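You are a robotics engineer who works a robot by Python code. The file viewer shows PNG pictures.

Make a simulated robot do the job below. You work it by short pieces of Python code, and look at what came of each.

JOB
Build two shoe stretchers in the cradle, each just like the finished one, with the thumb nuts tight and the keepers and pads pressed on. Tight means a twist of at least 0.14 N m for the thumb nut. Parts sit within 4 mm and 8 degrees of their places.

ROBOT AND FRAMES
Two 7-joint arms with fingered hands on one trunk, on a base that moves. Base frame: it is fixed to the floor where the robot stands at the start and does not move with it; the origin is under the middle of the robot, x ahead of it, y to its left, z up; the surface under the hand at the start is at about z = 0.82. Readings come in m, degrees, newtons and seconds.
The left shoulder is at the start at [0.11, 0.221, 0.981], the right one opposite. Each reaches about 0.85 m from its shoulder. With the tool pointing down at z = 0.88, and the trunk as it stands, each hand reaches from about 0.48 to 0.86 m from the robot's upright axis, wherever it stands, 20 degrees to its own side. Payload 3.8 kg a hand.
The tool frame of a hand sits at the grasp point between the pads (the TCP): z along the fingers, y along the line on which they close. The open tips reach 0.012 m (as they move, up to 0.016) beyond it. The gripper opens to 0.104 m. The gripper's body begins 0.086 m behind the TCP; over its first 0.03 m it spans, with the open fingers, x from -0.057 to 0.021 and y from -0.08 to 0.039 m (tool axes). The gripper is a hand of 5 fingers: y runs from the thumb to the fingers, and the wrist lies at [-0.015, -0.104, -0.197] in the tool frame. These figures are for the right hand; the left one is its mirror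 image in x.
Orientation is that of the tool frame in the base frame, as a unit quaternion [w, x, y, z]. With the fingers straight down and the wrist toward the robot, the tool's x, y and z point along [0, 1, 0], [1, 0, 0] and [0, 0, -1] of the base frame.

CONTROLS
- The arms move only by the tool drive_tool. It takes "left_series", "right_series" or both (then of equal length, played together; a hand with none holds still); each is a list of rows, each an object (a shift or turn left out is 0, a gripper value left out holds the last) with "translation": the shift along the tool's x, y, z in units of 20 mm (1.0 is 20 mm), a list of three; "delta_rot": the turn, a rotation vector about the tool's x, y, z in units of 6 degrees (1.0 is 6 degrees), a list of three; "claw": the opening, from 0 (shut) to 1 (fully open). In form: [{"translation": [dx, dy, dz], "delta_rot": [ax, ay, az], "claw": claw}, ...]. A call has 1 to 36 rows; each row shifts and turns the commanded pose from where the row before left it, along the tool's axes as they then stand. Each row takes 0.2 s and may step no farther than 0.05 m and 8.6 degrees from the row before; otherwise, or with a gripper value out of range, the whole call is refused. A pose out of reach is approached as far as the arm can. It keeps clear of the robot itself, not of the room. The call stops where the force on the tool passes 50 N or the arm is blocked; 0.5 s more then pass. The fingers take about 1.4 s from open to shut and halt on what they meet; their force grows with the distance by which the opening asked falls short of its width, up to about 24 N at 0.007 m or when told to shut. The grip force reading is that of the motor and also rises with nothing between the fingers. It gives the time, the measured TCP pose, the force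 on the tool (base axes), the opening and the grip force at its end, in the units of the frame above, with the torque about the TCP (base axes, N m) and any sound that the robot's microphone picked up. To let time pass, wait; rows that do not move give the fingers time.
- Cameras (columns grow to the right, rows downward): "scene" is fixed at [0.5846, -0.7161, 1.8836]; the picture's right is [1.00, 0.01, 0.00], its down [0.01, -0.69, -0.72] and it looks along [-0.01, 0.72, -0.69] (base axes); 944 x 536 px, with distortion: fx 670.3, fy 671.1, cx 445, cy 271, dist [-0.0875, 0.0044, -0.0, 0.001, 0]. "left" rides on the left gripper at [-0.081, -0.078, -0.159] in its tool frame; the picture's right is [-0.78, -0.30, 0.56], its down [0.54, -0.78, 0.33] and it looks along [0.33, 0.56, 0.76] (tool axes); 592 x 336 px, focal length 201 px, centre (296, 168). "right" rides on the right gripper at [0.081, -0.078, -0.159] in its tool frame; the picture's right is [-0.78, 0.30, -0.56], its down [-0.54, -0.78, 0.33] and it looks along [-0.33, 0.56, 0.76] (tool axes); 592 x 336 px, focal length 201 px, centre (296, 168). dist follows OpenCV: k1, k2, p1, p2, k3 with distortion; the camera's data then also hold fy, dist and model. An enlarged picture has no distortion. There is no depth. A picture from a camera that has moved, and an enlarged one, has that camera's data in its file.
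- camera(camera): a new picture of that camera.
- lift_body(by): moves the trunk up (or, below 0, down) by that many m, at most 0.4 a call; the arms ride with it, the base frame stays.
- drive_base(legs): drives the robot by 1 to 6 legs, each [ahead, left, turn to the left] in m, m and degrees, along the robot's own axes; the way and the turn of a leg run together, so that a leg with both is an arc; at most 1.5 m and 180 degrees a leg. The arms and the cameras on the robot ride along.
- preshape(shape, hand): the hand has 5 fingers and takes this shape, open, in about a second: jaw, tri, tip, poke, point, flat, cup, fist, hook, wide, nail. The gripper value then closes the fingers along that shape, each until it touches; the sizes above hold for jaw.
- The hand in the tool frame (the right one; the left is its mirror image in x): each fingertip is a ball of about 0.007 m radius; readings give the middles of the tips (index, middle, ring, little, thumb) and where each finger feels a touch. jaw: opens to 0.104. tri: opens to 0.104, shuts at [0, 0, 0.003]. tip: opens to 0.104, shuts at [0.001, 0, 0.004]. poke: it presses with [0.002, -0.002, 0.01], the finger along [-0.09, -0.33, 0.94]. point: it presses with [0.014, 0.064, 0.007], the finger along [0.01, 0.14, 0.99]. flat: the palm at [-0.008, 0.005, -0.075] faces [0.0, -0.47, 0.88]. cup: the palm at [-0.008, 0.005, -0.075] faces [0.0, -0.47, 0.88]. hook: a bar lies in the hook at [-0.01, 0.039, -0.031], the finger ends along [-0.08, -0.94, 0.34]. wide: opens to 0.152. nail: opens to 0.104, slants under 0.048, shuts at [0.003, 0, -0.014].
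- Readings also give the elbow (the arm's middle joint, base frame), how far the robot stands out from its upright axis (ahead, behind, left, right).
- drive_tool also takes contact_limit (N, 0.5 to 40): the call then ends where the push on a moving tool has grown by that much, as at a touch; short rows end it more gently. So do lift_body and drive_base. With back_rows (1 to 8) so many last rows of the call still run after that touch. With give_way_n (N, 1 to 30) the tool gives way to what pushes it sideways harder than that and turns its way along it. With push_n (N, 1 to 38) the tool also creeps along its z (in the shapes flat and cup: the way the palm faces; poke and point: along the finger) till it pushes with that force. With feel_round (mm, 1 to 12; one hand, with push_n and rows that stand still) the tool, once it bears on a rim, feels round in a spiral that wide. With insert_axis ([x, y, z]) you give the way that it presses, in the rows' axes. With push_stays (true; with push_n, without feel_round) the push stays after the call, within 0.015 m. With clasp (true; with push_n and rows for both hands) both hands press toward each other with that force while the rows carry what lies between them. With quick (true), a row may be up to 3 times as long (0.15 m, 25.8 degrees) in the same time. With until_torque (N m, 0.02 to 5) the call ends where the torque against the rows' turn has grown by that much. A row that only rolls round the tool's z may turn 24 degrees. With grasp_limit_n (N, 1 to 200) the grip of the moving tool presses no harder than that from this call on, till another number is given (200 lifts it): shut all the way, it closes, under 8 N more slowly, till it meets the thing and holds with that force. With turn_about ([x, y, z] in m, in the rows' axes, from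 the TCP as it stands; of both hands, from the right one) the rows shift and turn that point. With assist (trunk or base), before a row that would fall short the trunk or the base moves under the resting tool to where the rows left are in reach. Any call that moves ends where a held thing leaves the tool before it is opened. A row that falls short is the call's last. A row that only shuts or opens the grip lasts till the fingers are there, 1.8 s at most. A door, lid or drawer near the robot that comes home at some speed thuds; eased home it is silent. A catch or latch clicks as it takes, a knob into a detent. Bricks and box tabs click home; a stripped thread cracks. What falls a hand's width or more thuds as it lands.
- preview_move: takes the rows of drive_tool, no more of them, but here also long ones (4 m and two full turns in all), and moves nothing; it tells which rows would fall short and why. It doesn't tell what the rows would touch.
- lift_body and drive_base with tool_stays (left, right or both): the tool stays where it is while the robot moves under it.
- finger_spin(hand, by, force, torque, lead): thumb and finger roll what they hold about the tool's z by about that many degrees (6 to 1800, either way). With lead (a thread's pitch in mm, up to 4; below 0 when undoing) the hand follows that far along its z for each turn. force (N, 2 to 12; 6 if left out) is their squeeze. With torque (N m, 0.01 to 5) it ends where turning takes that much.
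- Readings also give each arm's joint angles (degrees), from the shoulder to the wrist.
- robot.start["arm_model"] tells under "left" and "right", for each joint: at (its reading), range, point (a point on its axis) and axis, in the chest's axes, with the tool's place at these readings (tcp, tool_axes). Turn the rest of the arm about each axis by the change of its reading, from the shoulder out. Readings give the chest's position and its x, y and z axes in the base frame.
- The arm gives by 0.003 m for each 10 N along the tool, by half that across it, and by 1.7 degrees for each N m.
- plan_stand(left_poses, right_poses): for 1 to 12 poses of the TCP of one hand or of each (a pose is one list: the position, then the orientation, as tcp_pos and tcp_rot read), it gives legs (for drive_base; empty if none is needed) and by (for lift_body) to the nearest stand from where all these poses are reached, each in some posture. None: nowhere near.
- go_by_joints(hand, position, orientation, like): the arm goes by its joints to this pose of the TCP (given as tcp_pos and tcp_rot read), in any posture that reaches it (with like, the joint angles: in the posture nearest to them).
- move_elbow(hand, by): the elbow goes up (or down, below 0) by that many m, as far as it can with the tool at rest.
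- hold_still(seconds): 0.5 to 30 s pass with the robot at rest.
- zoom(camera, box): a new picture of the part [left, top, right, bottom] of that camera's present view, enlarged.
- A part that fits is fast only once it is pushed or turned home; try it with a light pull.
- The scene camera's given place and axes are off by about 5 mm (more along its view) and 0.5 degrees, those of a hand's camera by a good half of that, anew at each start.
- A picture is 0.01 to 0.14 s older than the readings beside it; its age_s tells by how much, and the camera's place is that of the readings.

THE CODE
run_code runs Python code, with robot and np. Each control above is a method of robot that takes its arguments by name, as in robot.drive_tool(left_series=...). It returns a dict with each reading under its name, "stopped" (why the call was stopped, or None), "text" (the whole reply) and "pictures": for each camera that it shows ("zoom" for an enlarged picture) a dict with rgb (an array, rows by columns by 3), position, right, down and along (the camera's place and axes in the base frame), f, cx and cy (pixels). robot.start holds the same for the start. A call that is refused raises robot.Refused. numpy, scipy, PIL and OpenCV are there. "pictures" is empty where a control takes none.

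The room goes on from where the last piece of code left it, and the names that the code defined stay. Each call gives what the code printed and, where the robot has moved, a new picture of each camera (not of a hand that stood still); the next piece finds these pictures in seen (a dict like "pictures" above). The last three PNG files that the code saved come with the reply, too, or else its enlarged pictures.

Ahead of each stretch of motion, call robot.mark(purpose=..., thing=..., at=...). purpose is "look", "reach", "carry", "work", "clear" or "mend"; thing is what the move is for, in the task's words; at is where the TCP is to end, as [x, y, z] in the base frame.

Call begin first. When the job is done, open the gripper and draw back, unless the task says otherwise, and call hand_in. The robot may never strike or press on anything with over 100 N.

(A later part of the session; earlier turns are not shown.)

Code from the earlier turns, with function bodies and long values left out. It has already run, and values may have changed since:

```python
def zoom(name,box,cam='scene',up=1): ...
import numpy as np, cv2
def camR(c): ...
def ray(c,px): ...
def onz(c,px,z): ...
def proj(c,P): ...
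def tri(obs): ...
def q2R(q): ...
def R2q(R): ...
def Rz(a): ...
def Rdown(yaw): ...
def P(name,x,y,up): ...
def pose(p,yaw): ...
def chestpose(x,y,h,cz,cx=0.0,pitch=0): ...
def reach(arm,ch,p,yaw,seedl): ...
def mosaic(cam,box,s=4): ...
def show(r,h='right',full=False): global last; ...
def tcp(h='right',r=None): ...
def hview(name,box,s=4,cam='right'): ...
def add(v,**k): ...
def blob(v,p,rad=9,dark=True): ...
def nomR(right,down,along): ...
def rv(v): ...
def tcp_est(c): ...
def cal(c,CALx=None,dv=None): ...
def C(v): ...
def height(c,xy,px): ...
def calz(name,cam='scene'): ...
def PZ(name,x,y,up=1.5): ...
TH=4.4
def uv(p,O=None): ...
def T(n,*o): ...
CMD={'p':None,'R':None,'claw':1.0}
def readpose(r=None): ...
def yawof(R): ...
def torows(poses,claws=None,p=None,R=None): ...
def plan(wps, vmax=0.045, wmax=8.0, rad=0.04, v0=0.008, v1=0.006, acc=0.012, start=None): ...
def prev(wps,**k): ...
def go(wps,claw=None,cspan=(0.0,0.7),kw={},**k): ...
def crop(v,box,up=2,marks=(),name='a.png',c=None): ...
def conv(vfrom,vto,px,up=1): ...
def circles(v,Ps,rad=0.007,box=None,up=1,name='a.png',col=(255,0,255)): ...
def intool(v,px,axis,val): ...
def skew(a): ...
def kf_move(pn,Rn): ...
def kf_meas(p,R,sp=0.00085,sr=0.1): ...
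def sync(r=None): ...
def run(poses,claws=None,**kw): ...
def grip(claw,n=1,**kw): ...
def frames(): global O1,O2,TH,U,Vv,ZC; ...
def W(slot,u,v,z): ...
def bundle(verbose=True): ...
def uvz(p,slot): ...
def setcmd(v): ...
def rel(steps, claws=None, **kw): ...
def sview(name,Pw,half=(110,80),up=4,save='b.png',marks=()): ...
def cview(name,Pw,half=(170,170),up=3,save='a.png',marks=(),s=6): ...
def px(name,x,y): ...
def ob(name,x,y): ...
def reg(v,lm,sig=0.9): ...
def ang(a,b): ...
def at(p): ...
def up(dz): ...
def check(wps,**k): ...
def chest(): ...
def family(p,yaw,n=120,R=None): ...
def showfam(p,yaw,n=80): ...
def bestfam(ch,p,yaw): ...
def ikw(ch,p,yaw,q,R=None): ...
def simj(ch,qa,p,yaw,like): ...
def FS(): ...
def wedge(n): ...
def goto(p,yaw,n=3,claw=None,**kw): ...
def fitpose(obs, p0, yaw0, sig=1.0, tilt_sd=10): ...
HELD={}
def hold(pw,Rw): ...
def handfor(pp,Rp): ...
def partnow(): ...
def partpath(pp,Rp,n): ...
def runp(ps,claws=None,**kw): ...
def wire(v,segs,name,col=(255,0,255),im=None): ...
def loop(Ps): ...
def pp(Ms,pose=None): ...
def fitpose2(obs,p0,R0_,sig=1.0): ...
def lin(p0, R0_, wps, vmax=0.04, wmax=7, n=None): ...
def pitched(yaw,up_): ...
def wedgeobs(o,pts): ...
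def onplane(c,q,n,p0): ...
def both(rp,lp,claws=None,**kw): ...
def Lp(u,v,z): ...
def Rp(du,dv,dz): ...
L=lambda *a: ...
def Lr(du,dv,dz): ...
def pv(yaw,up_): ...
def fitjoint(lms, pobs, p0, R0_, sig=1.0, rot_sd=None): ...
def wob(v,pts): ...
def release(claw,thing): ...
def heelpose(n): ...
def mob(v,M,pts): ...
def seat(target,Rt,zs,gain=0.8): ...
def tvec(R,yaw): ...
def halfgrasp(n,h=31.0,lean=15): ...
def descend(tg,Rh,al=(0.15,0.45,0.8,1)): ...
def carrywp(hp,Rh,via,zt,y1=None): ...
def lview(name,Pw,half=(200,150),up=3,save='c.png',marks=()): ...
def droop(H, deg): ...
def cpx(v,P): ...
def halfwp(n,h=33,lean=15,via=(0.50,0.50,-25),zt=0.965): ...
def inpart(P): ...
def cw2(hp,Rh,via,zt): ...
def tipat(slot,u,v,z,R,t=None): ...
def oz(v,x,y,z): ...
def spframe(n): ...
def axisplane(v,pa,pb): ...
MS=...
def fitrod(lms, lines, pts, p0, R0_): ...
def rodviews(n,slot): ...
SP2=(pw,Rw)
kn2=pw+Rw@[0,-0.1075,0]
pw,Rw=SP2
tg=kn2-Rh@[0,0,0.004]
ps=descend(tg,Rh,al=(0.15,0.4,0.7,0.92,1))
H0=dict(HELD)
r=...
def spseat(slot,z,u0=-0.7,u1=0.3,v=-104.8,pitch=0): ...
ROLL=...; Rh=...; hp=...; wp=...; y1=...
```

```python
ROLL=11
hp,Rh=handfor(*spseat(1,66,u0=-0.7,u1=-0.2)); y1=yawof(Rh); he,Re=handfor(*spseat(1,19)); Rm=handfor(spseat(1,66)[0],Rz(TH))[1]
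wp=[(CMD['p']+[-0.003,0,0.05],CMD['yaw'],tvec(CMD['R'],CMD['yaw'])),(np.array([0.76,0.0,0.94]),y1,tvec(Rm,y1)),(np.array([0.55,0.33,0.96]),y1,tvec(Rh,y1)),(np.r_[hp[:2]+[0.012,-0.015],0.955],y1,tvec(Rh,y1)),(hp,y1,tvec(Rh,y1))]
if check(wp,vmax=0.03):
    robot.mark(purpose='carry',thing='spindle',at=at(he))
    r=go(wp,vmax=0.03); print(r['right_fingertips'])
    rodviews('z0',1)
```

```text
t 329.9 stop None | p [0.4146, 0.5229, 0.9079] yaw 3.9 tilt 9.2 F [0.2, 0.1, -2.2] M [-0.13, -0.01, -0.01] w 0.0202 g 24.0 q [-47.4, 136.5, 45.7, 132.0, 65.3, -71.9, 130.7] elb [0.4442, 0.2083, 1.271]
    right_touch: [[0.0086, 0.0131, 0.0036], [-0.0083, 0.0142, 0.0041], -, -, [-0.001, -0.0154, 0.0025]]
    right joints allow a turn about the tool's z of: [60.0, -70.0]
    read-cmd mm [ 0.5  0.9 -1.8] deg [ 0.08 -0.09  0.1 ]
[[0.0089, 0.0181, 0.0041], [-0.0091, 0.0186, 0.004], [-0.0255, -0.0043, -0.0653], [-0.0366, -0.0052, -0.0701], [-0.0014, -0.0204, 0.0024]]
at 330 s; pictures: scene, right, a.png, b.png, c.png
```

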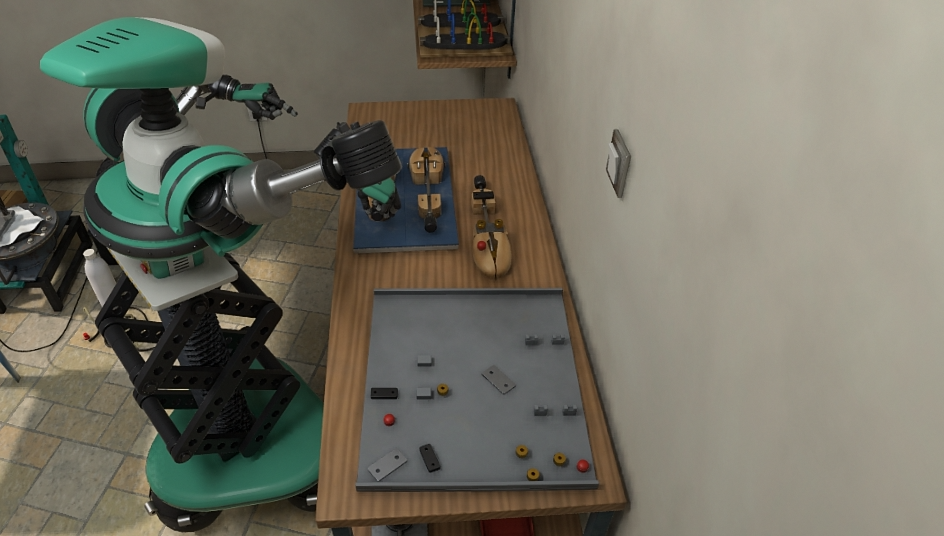

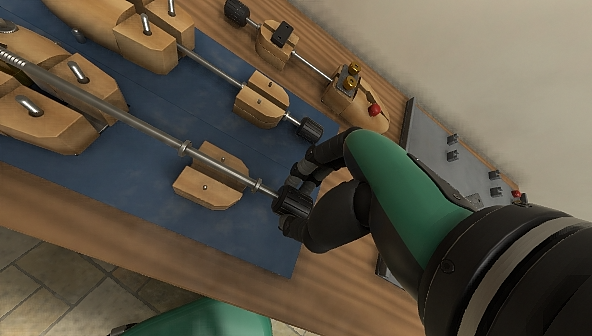

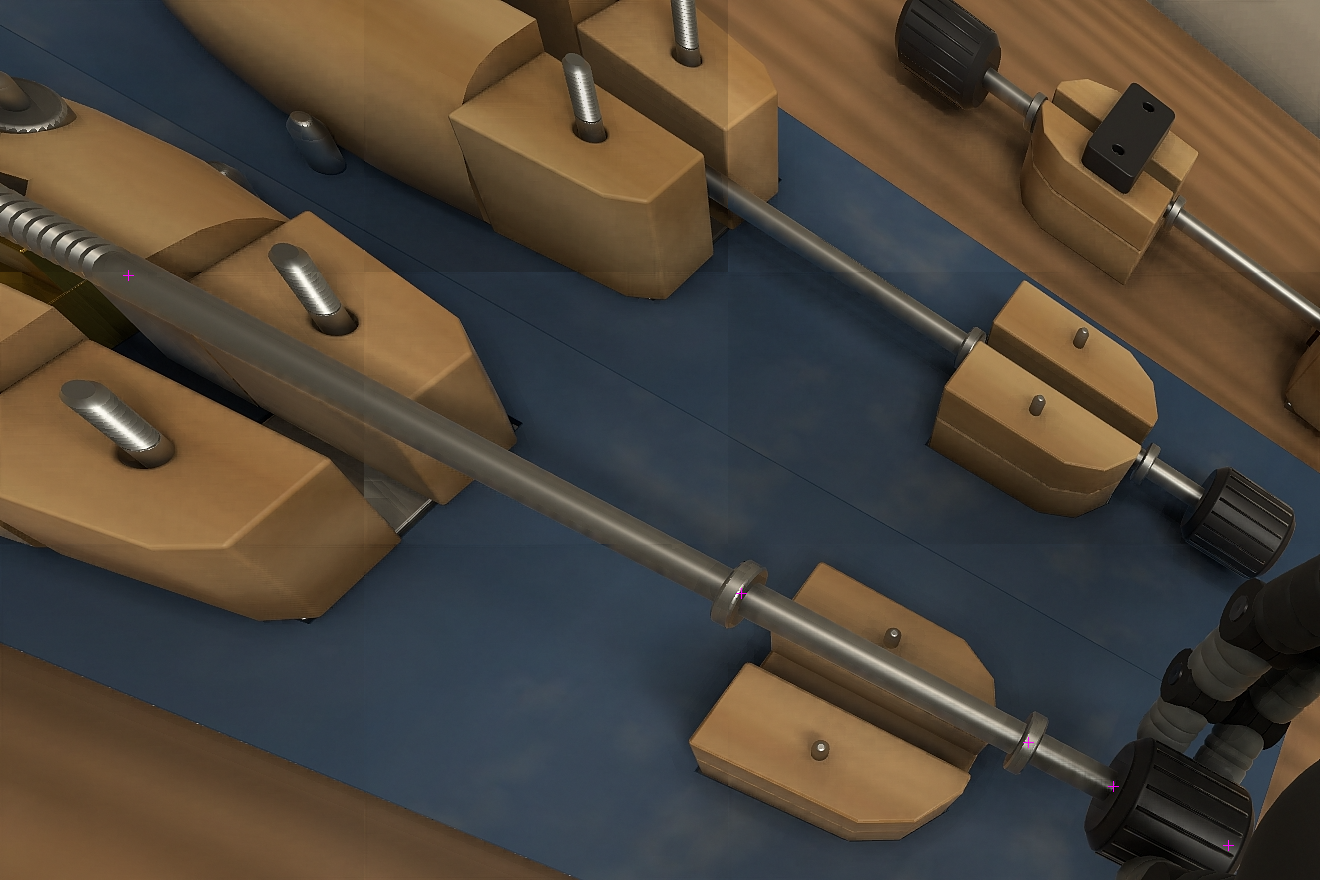

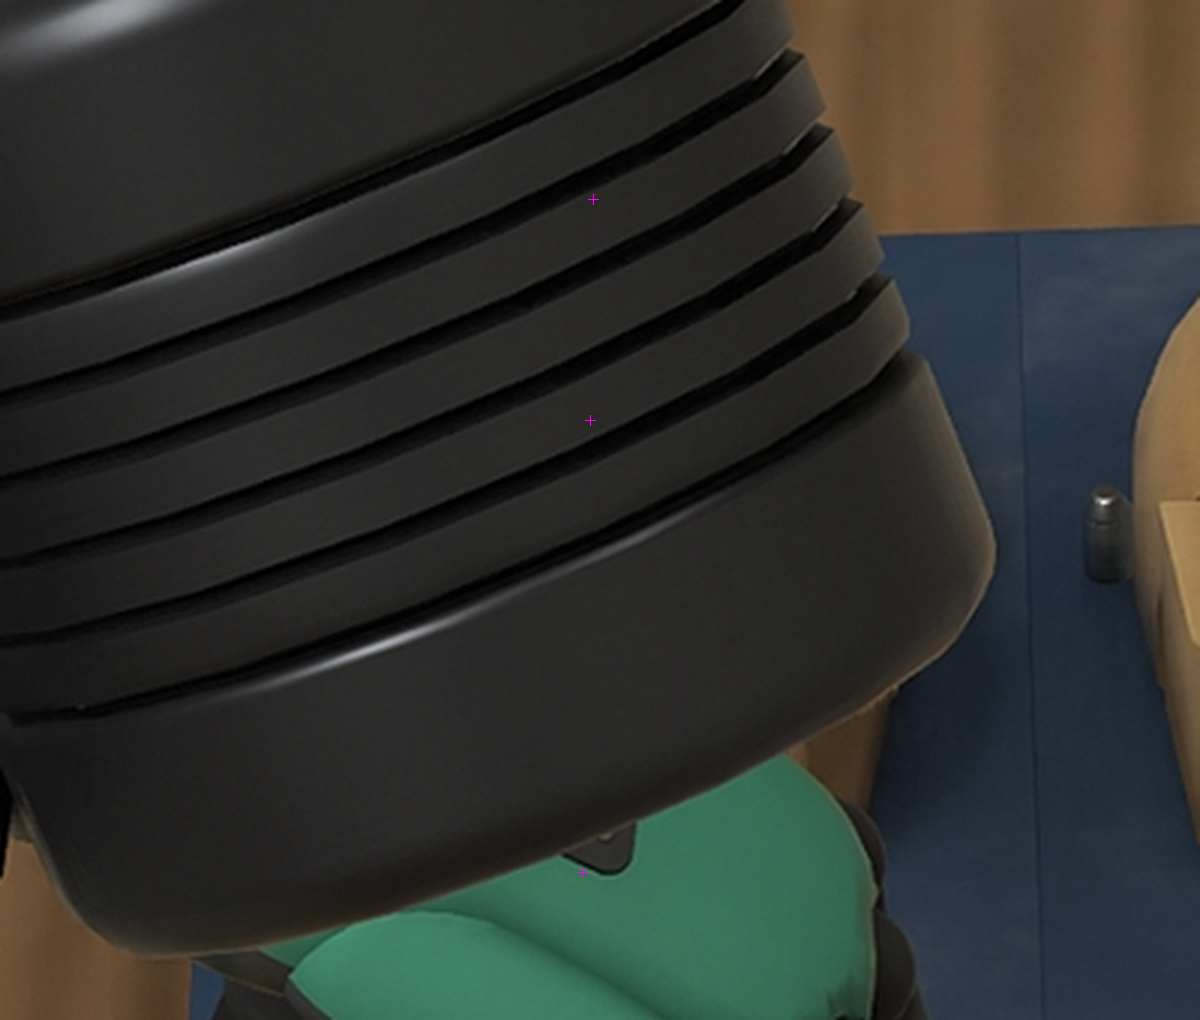

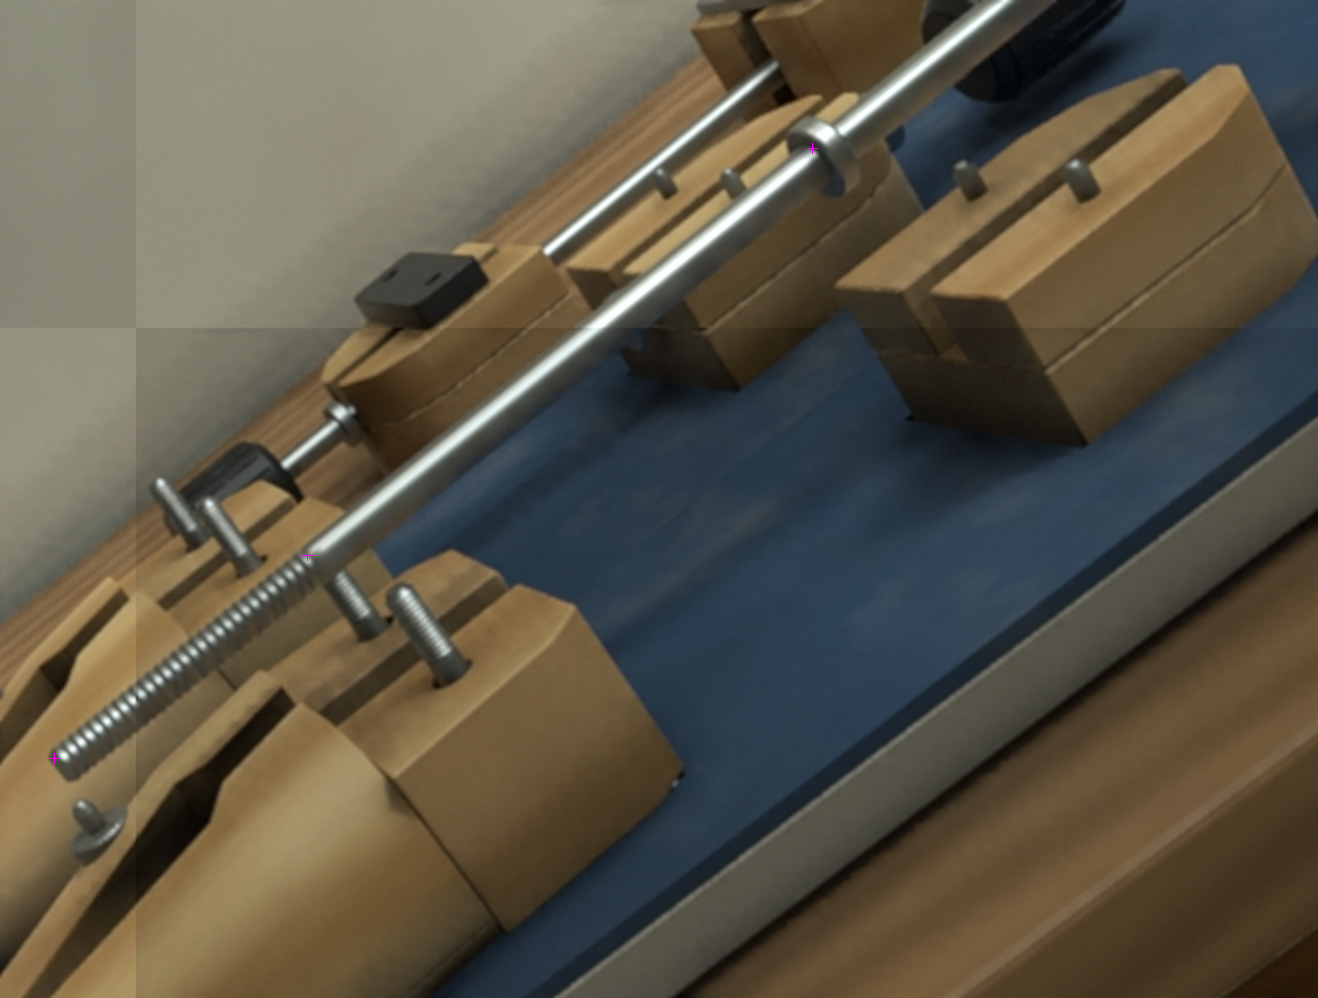

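```python
lms=[('z0','t1W',(82,392)),('z0','t1E',(284,252)),('z0','hp1W',(821,747)),('z0','hp1E',(894,633)),('z0','t2W',(572,59)),('z0l','t1W',(398,590)),('z0l','hp1W',(1075,163)),('z0l','hp1E',(962,163)),('z0l','t2W',(207,502))]
pw,Rw=fitrod(lms,[('z0',(120,273)),('z0',(500,474)),('z0l',(480,433)),('z0l',(950,60))],[('z0','c1',(739,594)),('z0','c2',(1026,743)),('z0l','tip',(62,767)),('z0l','c1',(824,156))],*partnow())
for k in('ke','c2','c1','th','tip'): print(k,uvz(pw+Rw@MS[k]/1000,1))
setcmd('z0'); hold(pw,Rw)
ps=partpath(*spseat(1,39,u0=-0.7,u1=-0.3,v=-104.4,pitch=-4.0),7); pe=handfor(*spseat(1,19.5,pitch=-0.5))
t=robot.preview_move(right_series=torows(ps+[pe]))['text']; print(t[:300])
if t.startswith('every'):
    r=runp(ps,contact_limit=3); rodviews('z1',1)
```

```text
res [3.  3.1 1.4 2.2 2.8 2.4 0.9 1.9 1.5 1.6 1.3 0.4 1.4] [-1.6  3.2  0.   1.1] sd [0.2 0.2 0.3] [0.15 0.14] pitch 0.35 yaw 3.96
ke [  -2.5 -229.4   61.8]
c2 [  -2.2 -173.4   62.2]
c1 [  -1.9 -105.1   62.6]
th [-1.3  6.6 63.3]
tip [-1.  65.4 63.6]
every row is in reach
right fingertips at the last pose, as now bent (base frame): [[0.432, 0.533, 0.862], [0.433, 0.515, 0.86], [0.42, 0.491, 0.93], [0.419, 0.478, 0.933], [0.395, 0.52, 0.866]]
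t 331.7 stop None | p [0.4154, 0.5244, 0.8938] yaw 3.5 tilt 6.5 F [0.1, 0.0, -1.4] M [-0.06, -0.01, -0.01] w 0.0202 g 24.5 q [-49.9, 141.2, 45.8, 128.0, 67.9, -72.9, 129.4] elb [0.4441, 0.2352, 1.2676]
    right_touch: [[0.0096, 0.0135, 0.0038], [-0.009, 0.0133, 0.0043], -, -, [-0.0013, -0.0149, 0.0029]]
    right joints allow a turn about the tool's z of: [40.0, -70.0]
    read-cmd mm [1.  0.7 2. ] deg [-0.06 -0.07  0.17]
at 332 s; pictures: scene, right, a.png, b.png, c.png
```

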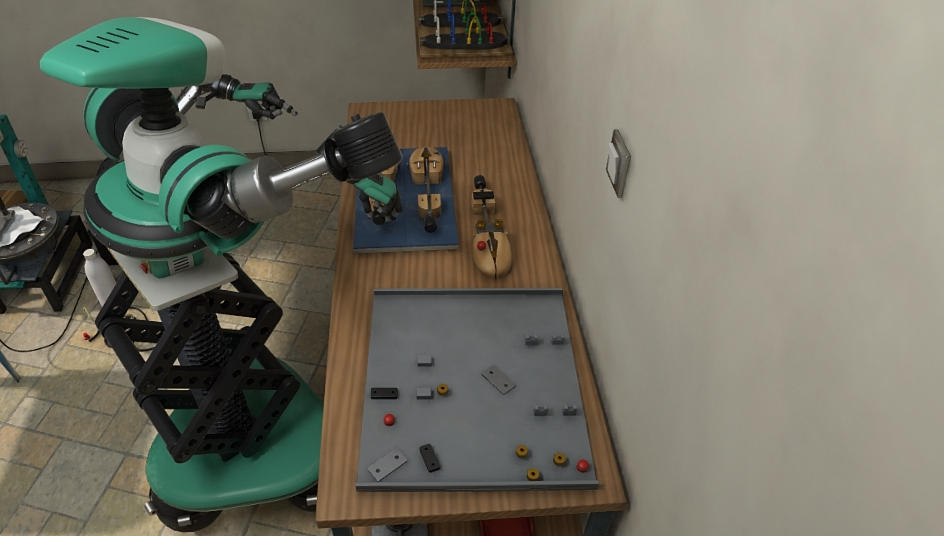

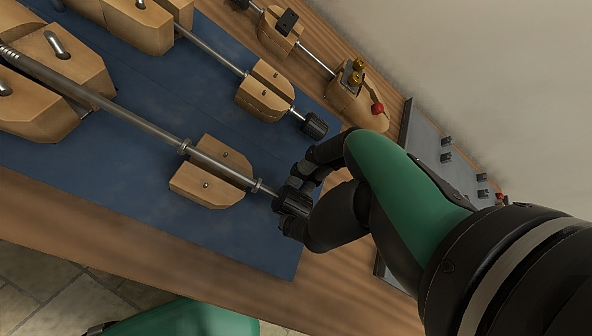

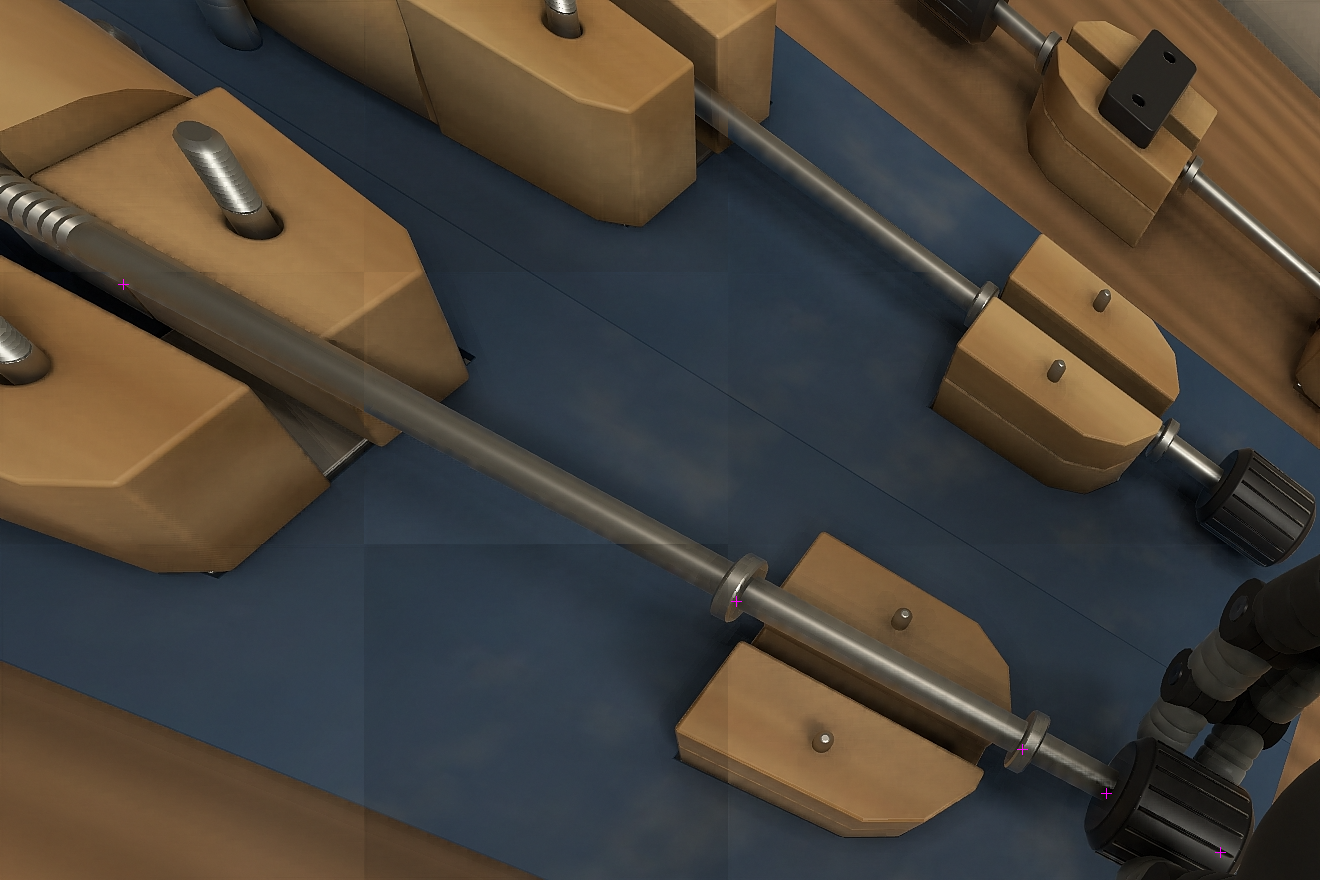

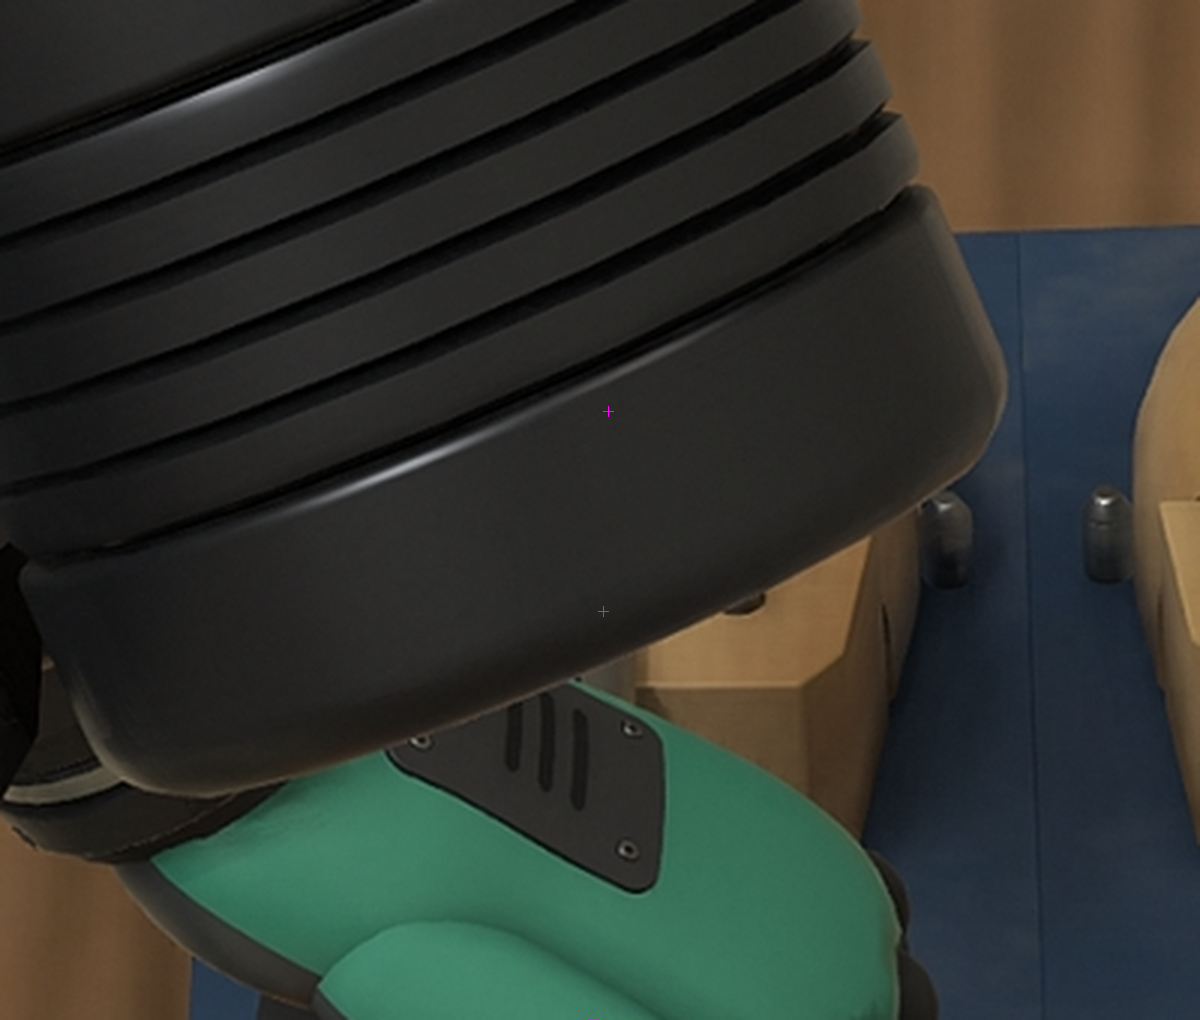

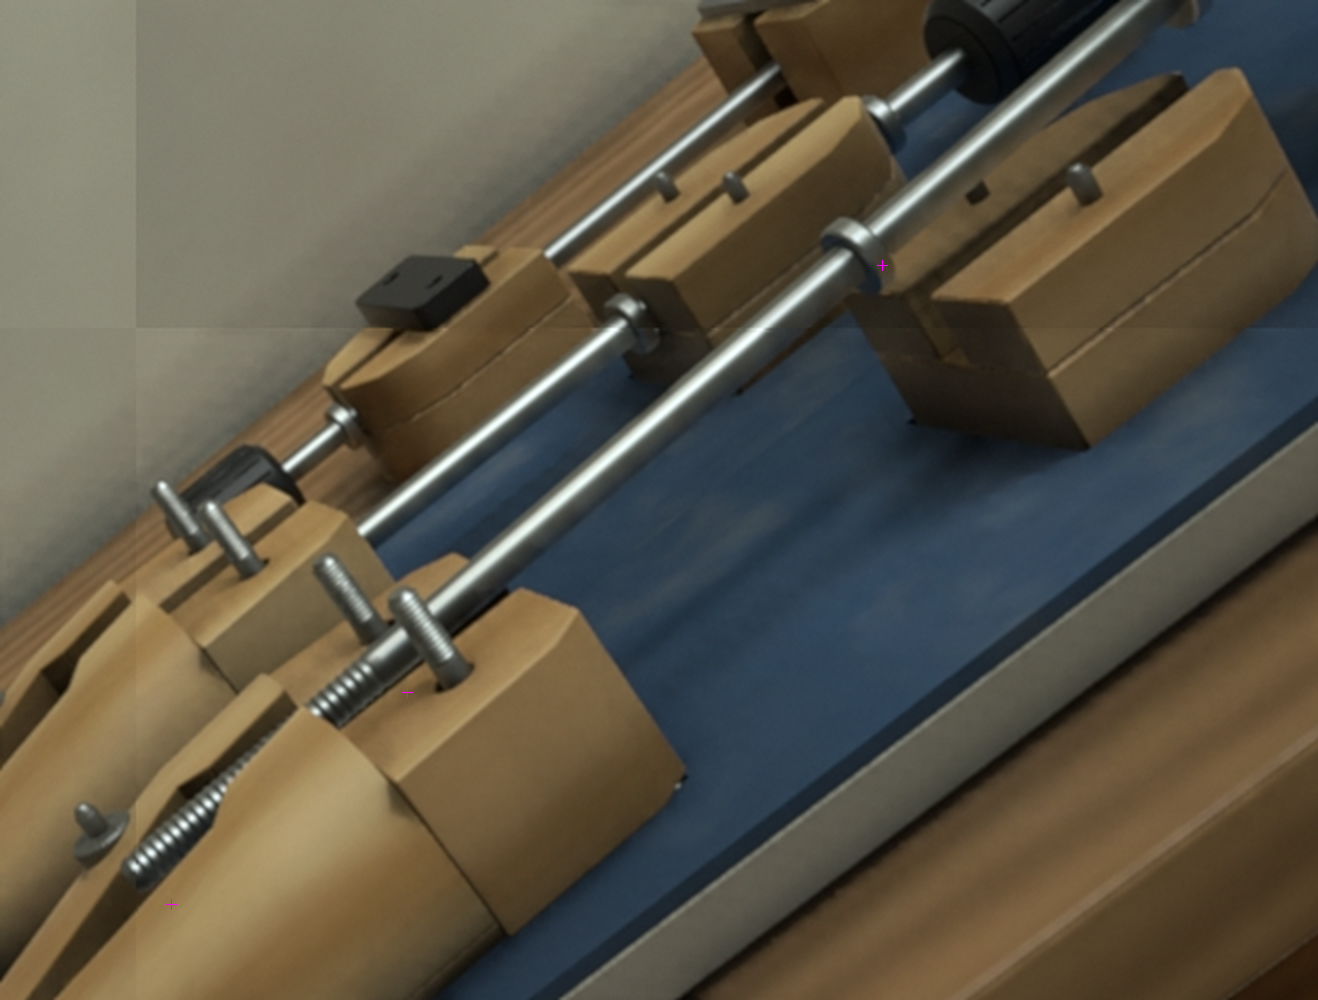

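```python
lms=[('z1','t1E',(194,133)),('z1','hp1W',(825,739)),('z1','hp1E',(905,614)),('z1','hp2W',(1060,364)),('z1l','t1W',(399,593)),('z1l','t1E',(322,559)),('z1l','hp1W',(1076,167)),('z1l','t2W',(208,505))]
pw,Rw=fitrod(lms,[('z1',(100,251)),('z1',(500,463)),('z1l',(600,480)),('z1l',(1000,135))],[('z1','c1',(739,588)),('z1','c2',(1027,742)),('z1l','tip',(132,876)),('z1l','c1',(855,254))],*partnow())
for k in('ke','c2','c1','th','tip'): print(k,uvz(pw+Rw@MS[k]/1000,1))
for q in[(327,342),(33,180),(246,384)]: print(uvz(oz('z1',*q,ZC+0.0377),1))
for q in[(742,642),(783,590)]: print(uvz(oz('z1',*q,ZC+0.0315),1))
```

```text
res [2.1 1.8 2.4 2.1 1.6 1.8 1.8 0.8 1.2 1.6 0.9 2. ] [-0.1  0.5  1.4 -0.2] sd [0.2 0.2 0.3] [0.16 0.15] pitch -2.12 yaw 4.32
ke [   1.  -227.2   48.4]
c2 [   1.  -171.2   46.4]
c1 [   0.9 -102.9   43.8]
th [ 0.7  8.7 39.7]
tip [ 0.7 67.4 37.5]
[  6.8 -21.9  37.7]
[ 6.8 21.5 37.7]
[ -7.2 -19.6  37.7]
[  -5.2 -107.8   31.5]
[   9.8 -108.3   31.5]
at 332 s; pictures: none, as the robot has not moved
```

```python
for q in[(386,519),(331,520),(393,406),(333,407)]: print(uvz(oz('v1c',*q,ZC+0.0377),1))
setcmd('z1'); hold(pw,Rw)
ps=[handfor(*spseat(1,z,u0=-0.6,u1=-0.4,v=v_,pitch=pt)) for z,pt,v_ in[(43.5,-2.3,-104.6),(41.5,-3.0,-104.8),(39.5,-3.7,-104.8),(38,-4.3,-104.8)]]
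r=runp(ps,contact_limit=3); rodviews('z2',1)
```

```text
[  4.7 -21.4  37.7]
[ -7.3 -21.1  37.7]
[ 6.  21.8 37.7]
[-7.3 22.2 37.7]
t 332.8 stop None | p [0.4151, 0.5222, 0.8908] yaw 3.3 tilt 6.2 F [0.0, -0.2, -1.4] M [-0.09, 0.01, 0.0] w 0.0202 g 23.9 q [-50.2, 142.6, 46.1, 127.1, 69.8, -73.9, 128.3] elb [0.442, 0.2425, 1.2756]
    right_touch: [[0.0087, 0.0142, 0.0038], [-0.0089, 0.0148, 0.0036], -, -, [-0.0013, -0.015, 0.0036]]
    right joints allow a turn about the tool's z of: [30.0, -70.0]
    read-cmd mm [ 0.7 -1.4  0.6] deg [0.18 0.13 0.33]
at 333 s; pictures: scene, a.png, b.png, c.png
```

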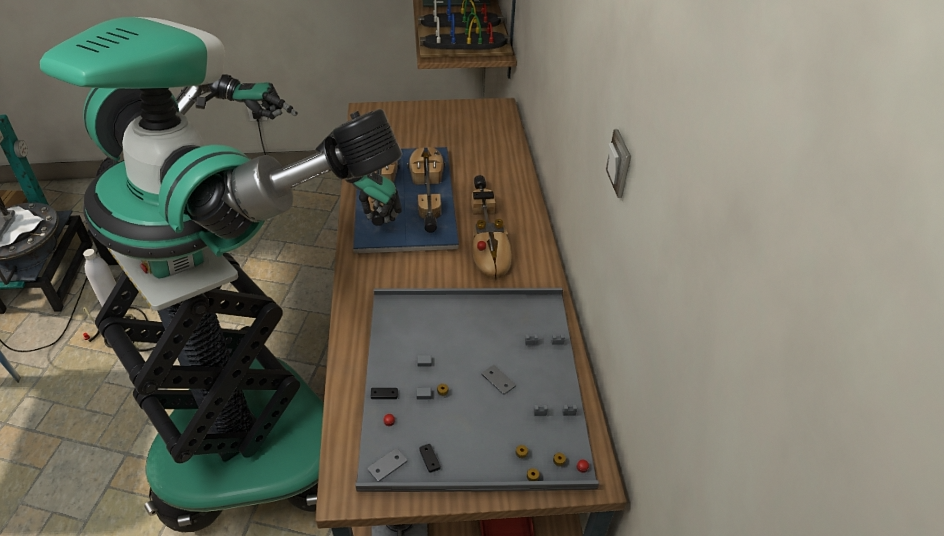

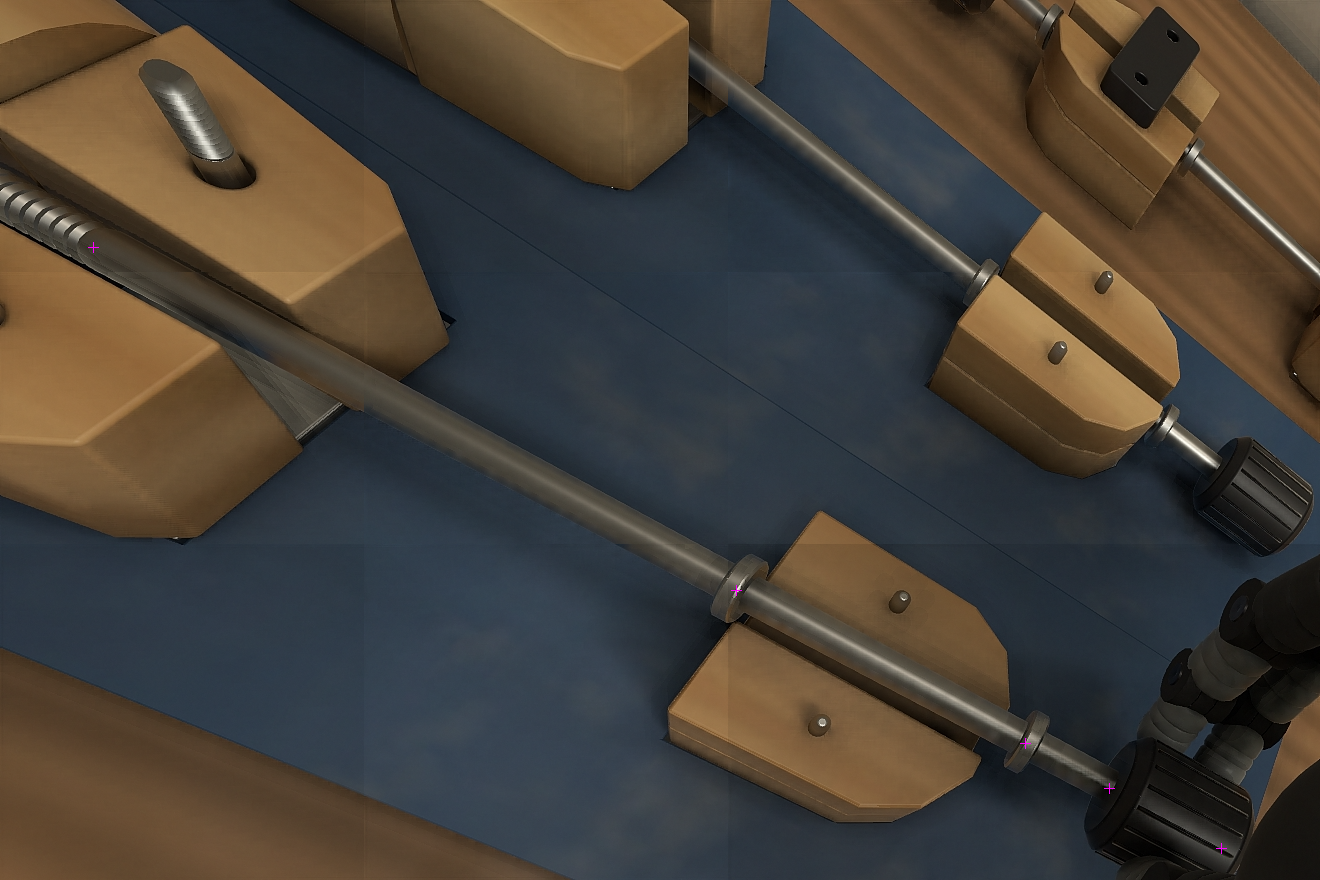

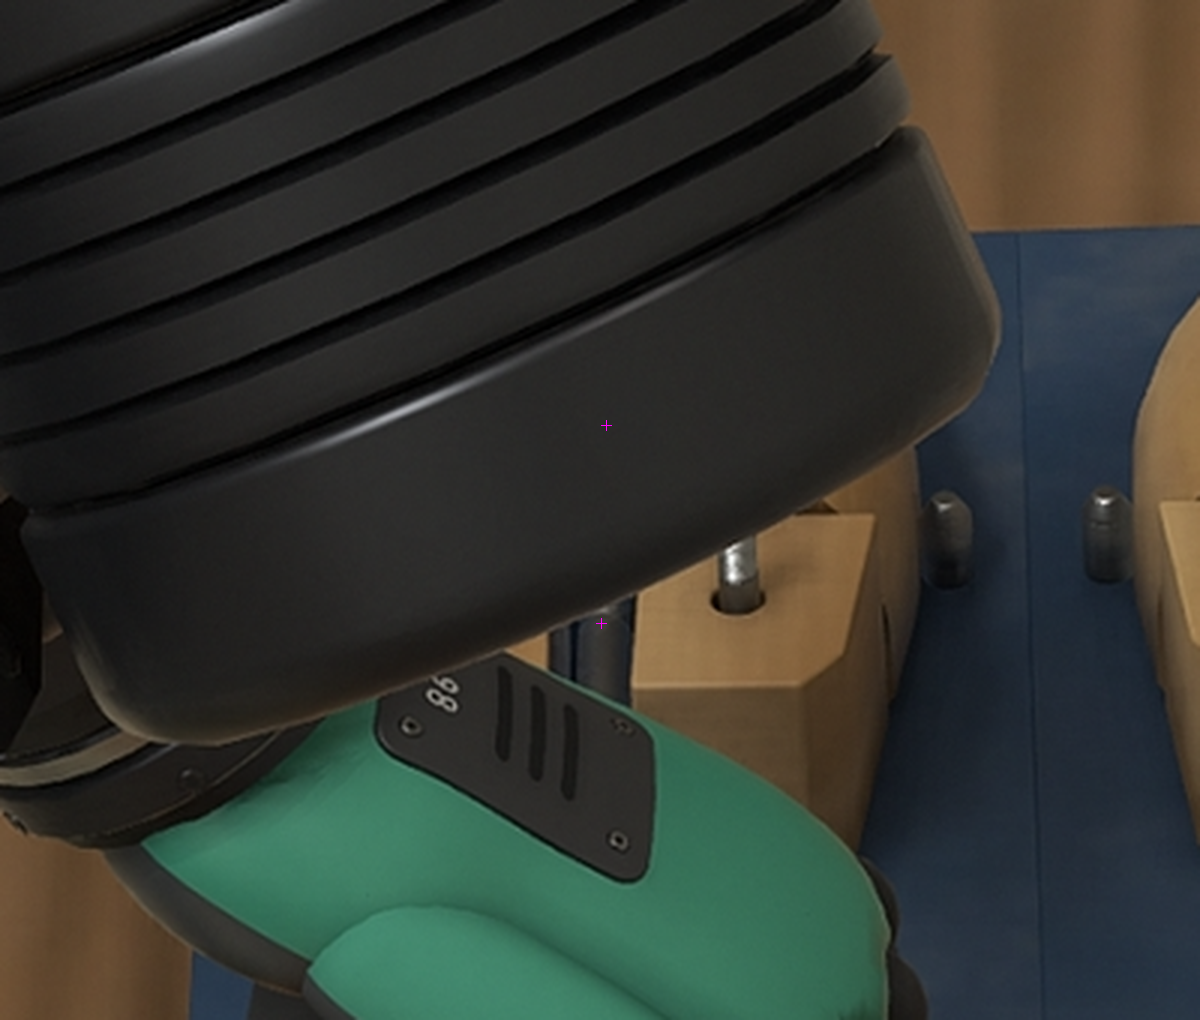

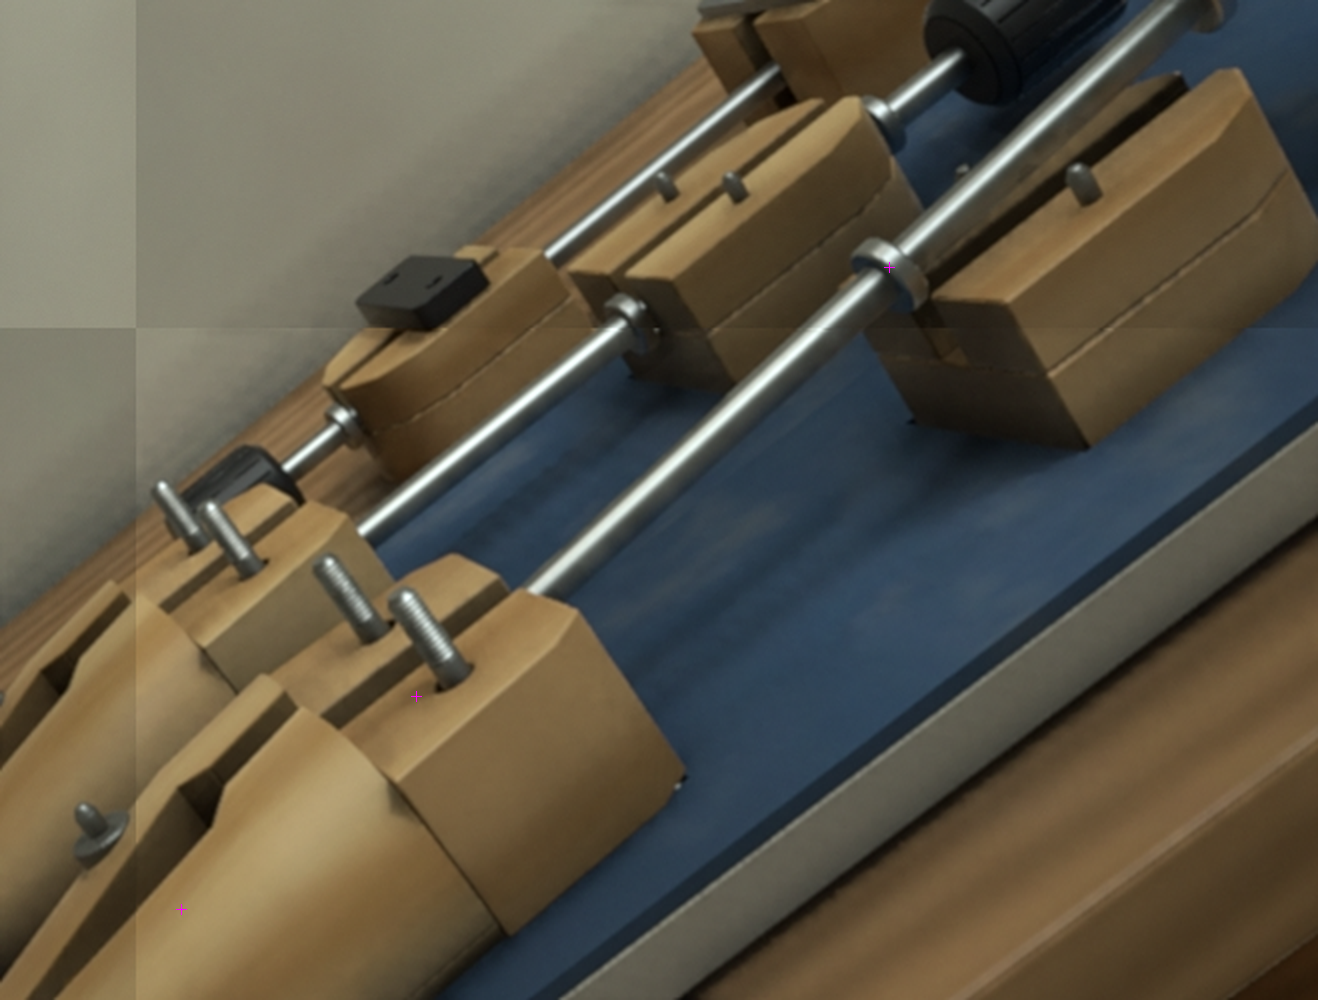

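```python
lms=[('z2','t1E',(160,72)),('z2','hp1W',(822,722)),('z2','hp1E',(903,598)),('z2','hp2W',(1061,346)),('z2l','t1W',(399,593)),('z2l','t1E',(322,559)),('z2l','hp1W',(1076,167)),('z2l','t2W',(208,505))]
pw,Rw=fitrod(lms,[('z2',(110,255)),('z2',(500,465)),('z2l',(650,490)),('z2l',(1050,130)),('z2s',(602,650))],[('z2','c1',(739,588)),('z2','c2',(1027,742)),('z2l','c1',(891,273))],*partnow())
for k in('ke','c2','c1','th','tip'): print(k,uvz(pw+Rw@MS[k]/1000,1))
setcmd('z2'); hold(pw,Rw)
ps=[handfor(*spseat(1,z,u0=-0.7,u1=-0.4,v=-104.6,pitch=pt)) for z,pt in[(36.5,-4.2),(33,-3.8),(29,-3.1),(25,-2.2),(21.5,-1.2),(19.3,-0.7)]]
if abs(uvz(pw,1)[0]+0.7)<2 and uvz(pw+Rw@MS['tip']/1000,1)[2]<30:
    r=runp(ps,contact_limit=3); rodviews('z3',1)
```

```text
res [1.9 3.  1.7 2.3 1.6 1.9 1.5 0.9 1.6 1.4 1.5] [-1.   2.7 -0.1 -0.1 -0.6] sd [0.2 0.2 0.3] [0.23 0.16] pitch -3.98 yaw 4.26
ke [  -0.7 -229.2   46.6]
c2 [  -0.7 -173.3   42.8]
c1 [  -0.7 -105.2   38. ]
th [-0.7  6.2 30.3]
tip [-0.7 64.9 26.2]
t 334.6 stop None | p [0.4137, 0.5228, 0.8666] yaw 3.5 tilt 7.0 F [-1.1, 0.9, -1.5] M [-0.04, -0.03, 0.04] w 0.0199 g 23.8 q [-53.1, 142.2, 43.8, 127.7, 63.1, -70.9, 133.3] elb [0.4478, 0.2471, 1.2584]
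    right_touch: [[0.0089, 0.0142, 0.0037], [-0.0088, 0.014, 0.0036], -, -, [0.0001, -0.014, 0.0033]]
    right joints allow a turn about the tool's z of: [30.0, -190.0]
    read-cmd mm [-0.8 -0.5  1. ] deg [-0.31 -0.11  0.23]
at 335 s; pictures: scene, right, a.png, b.png, c.png
```

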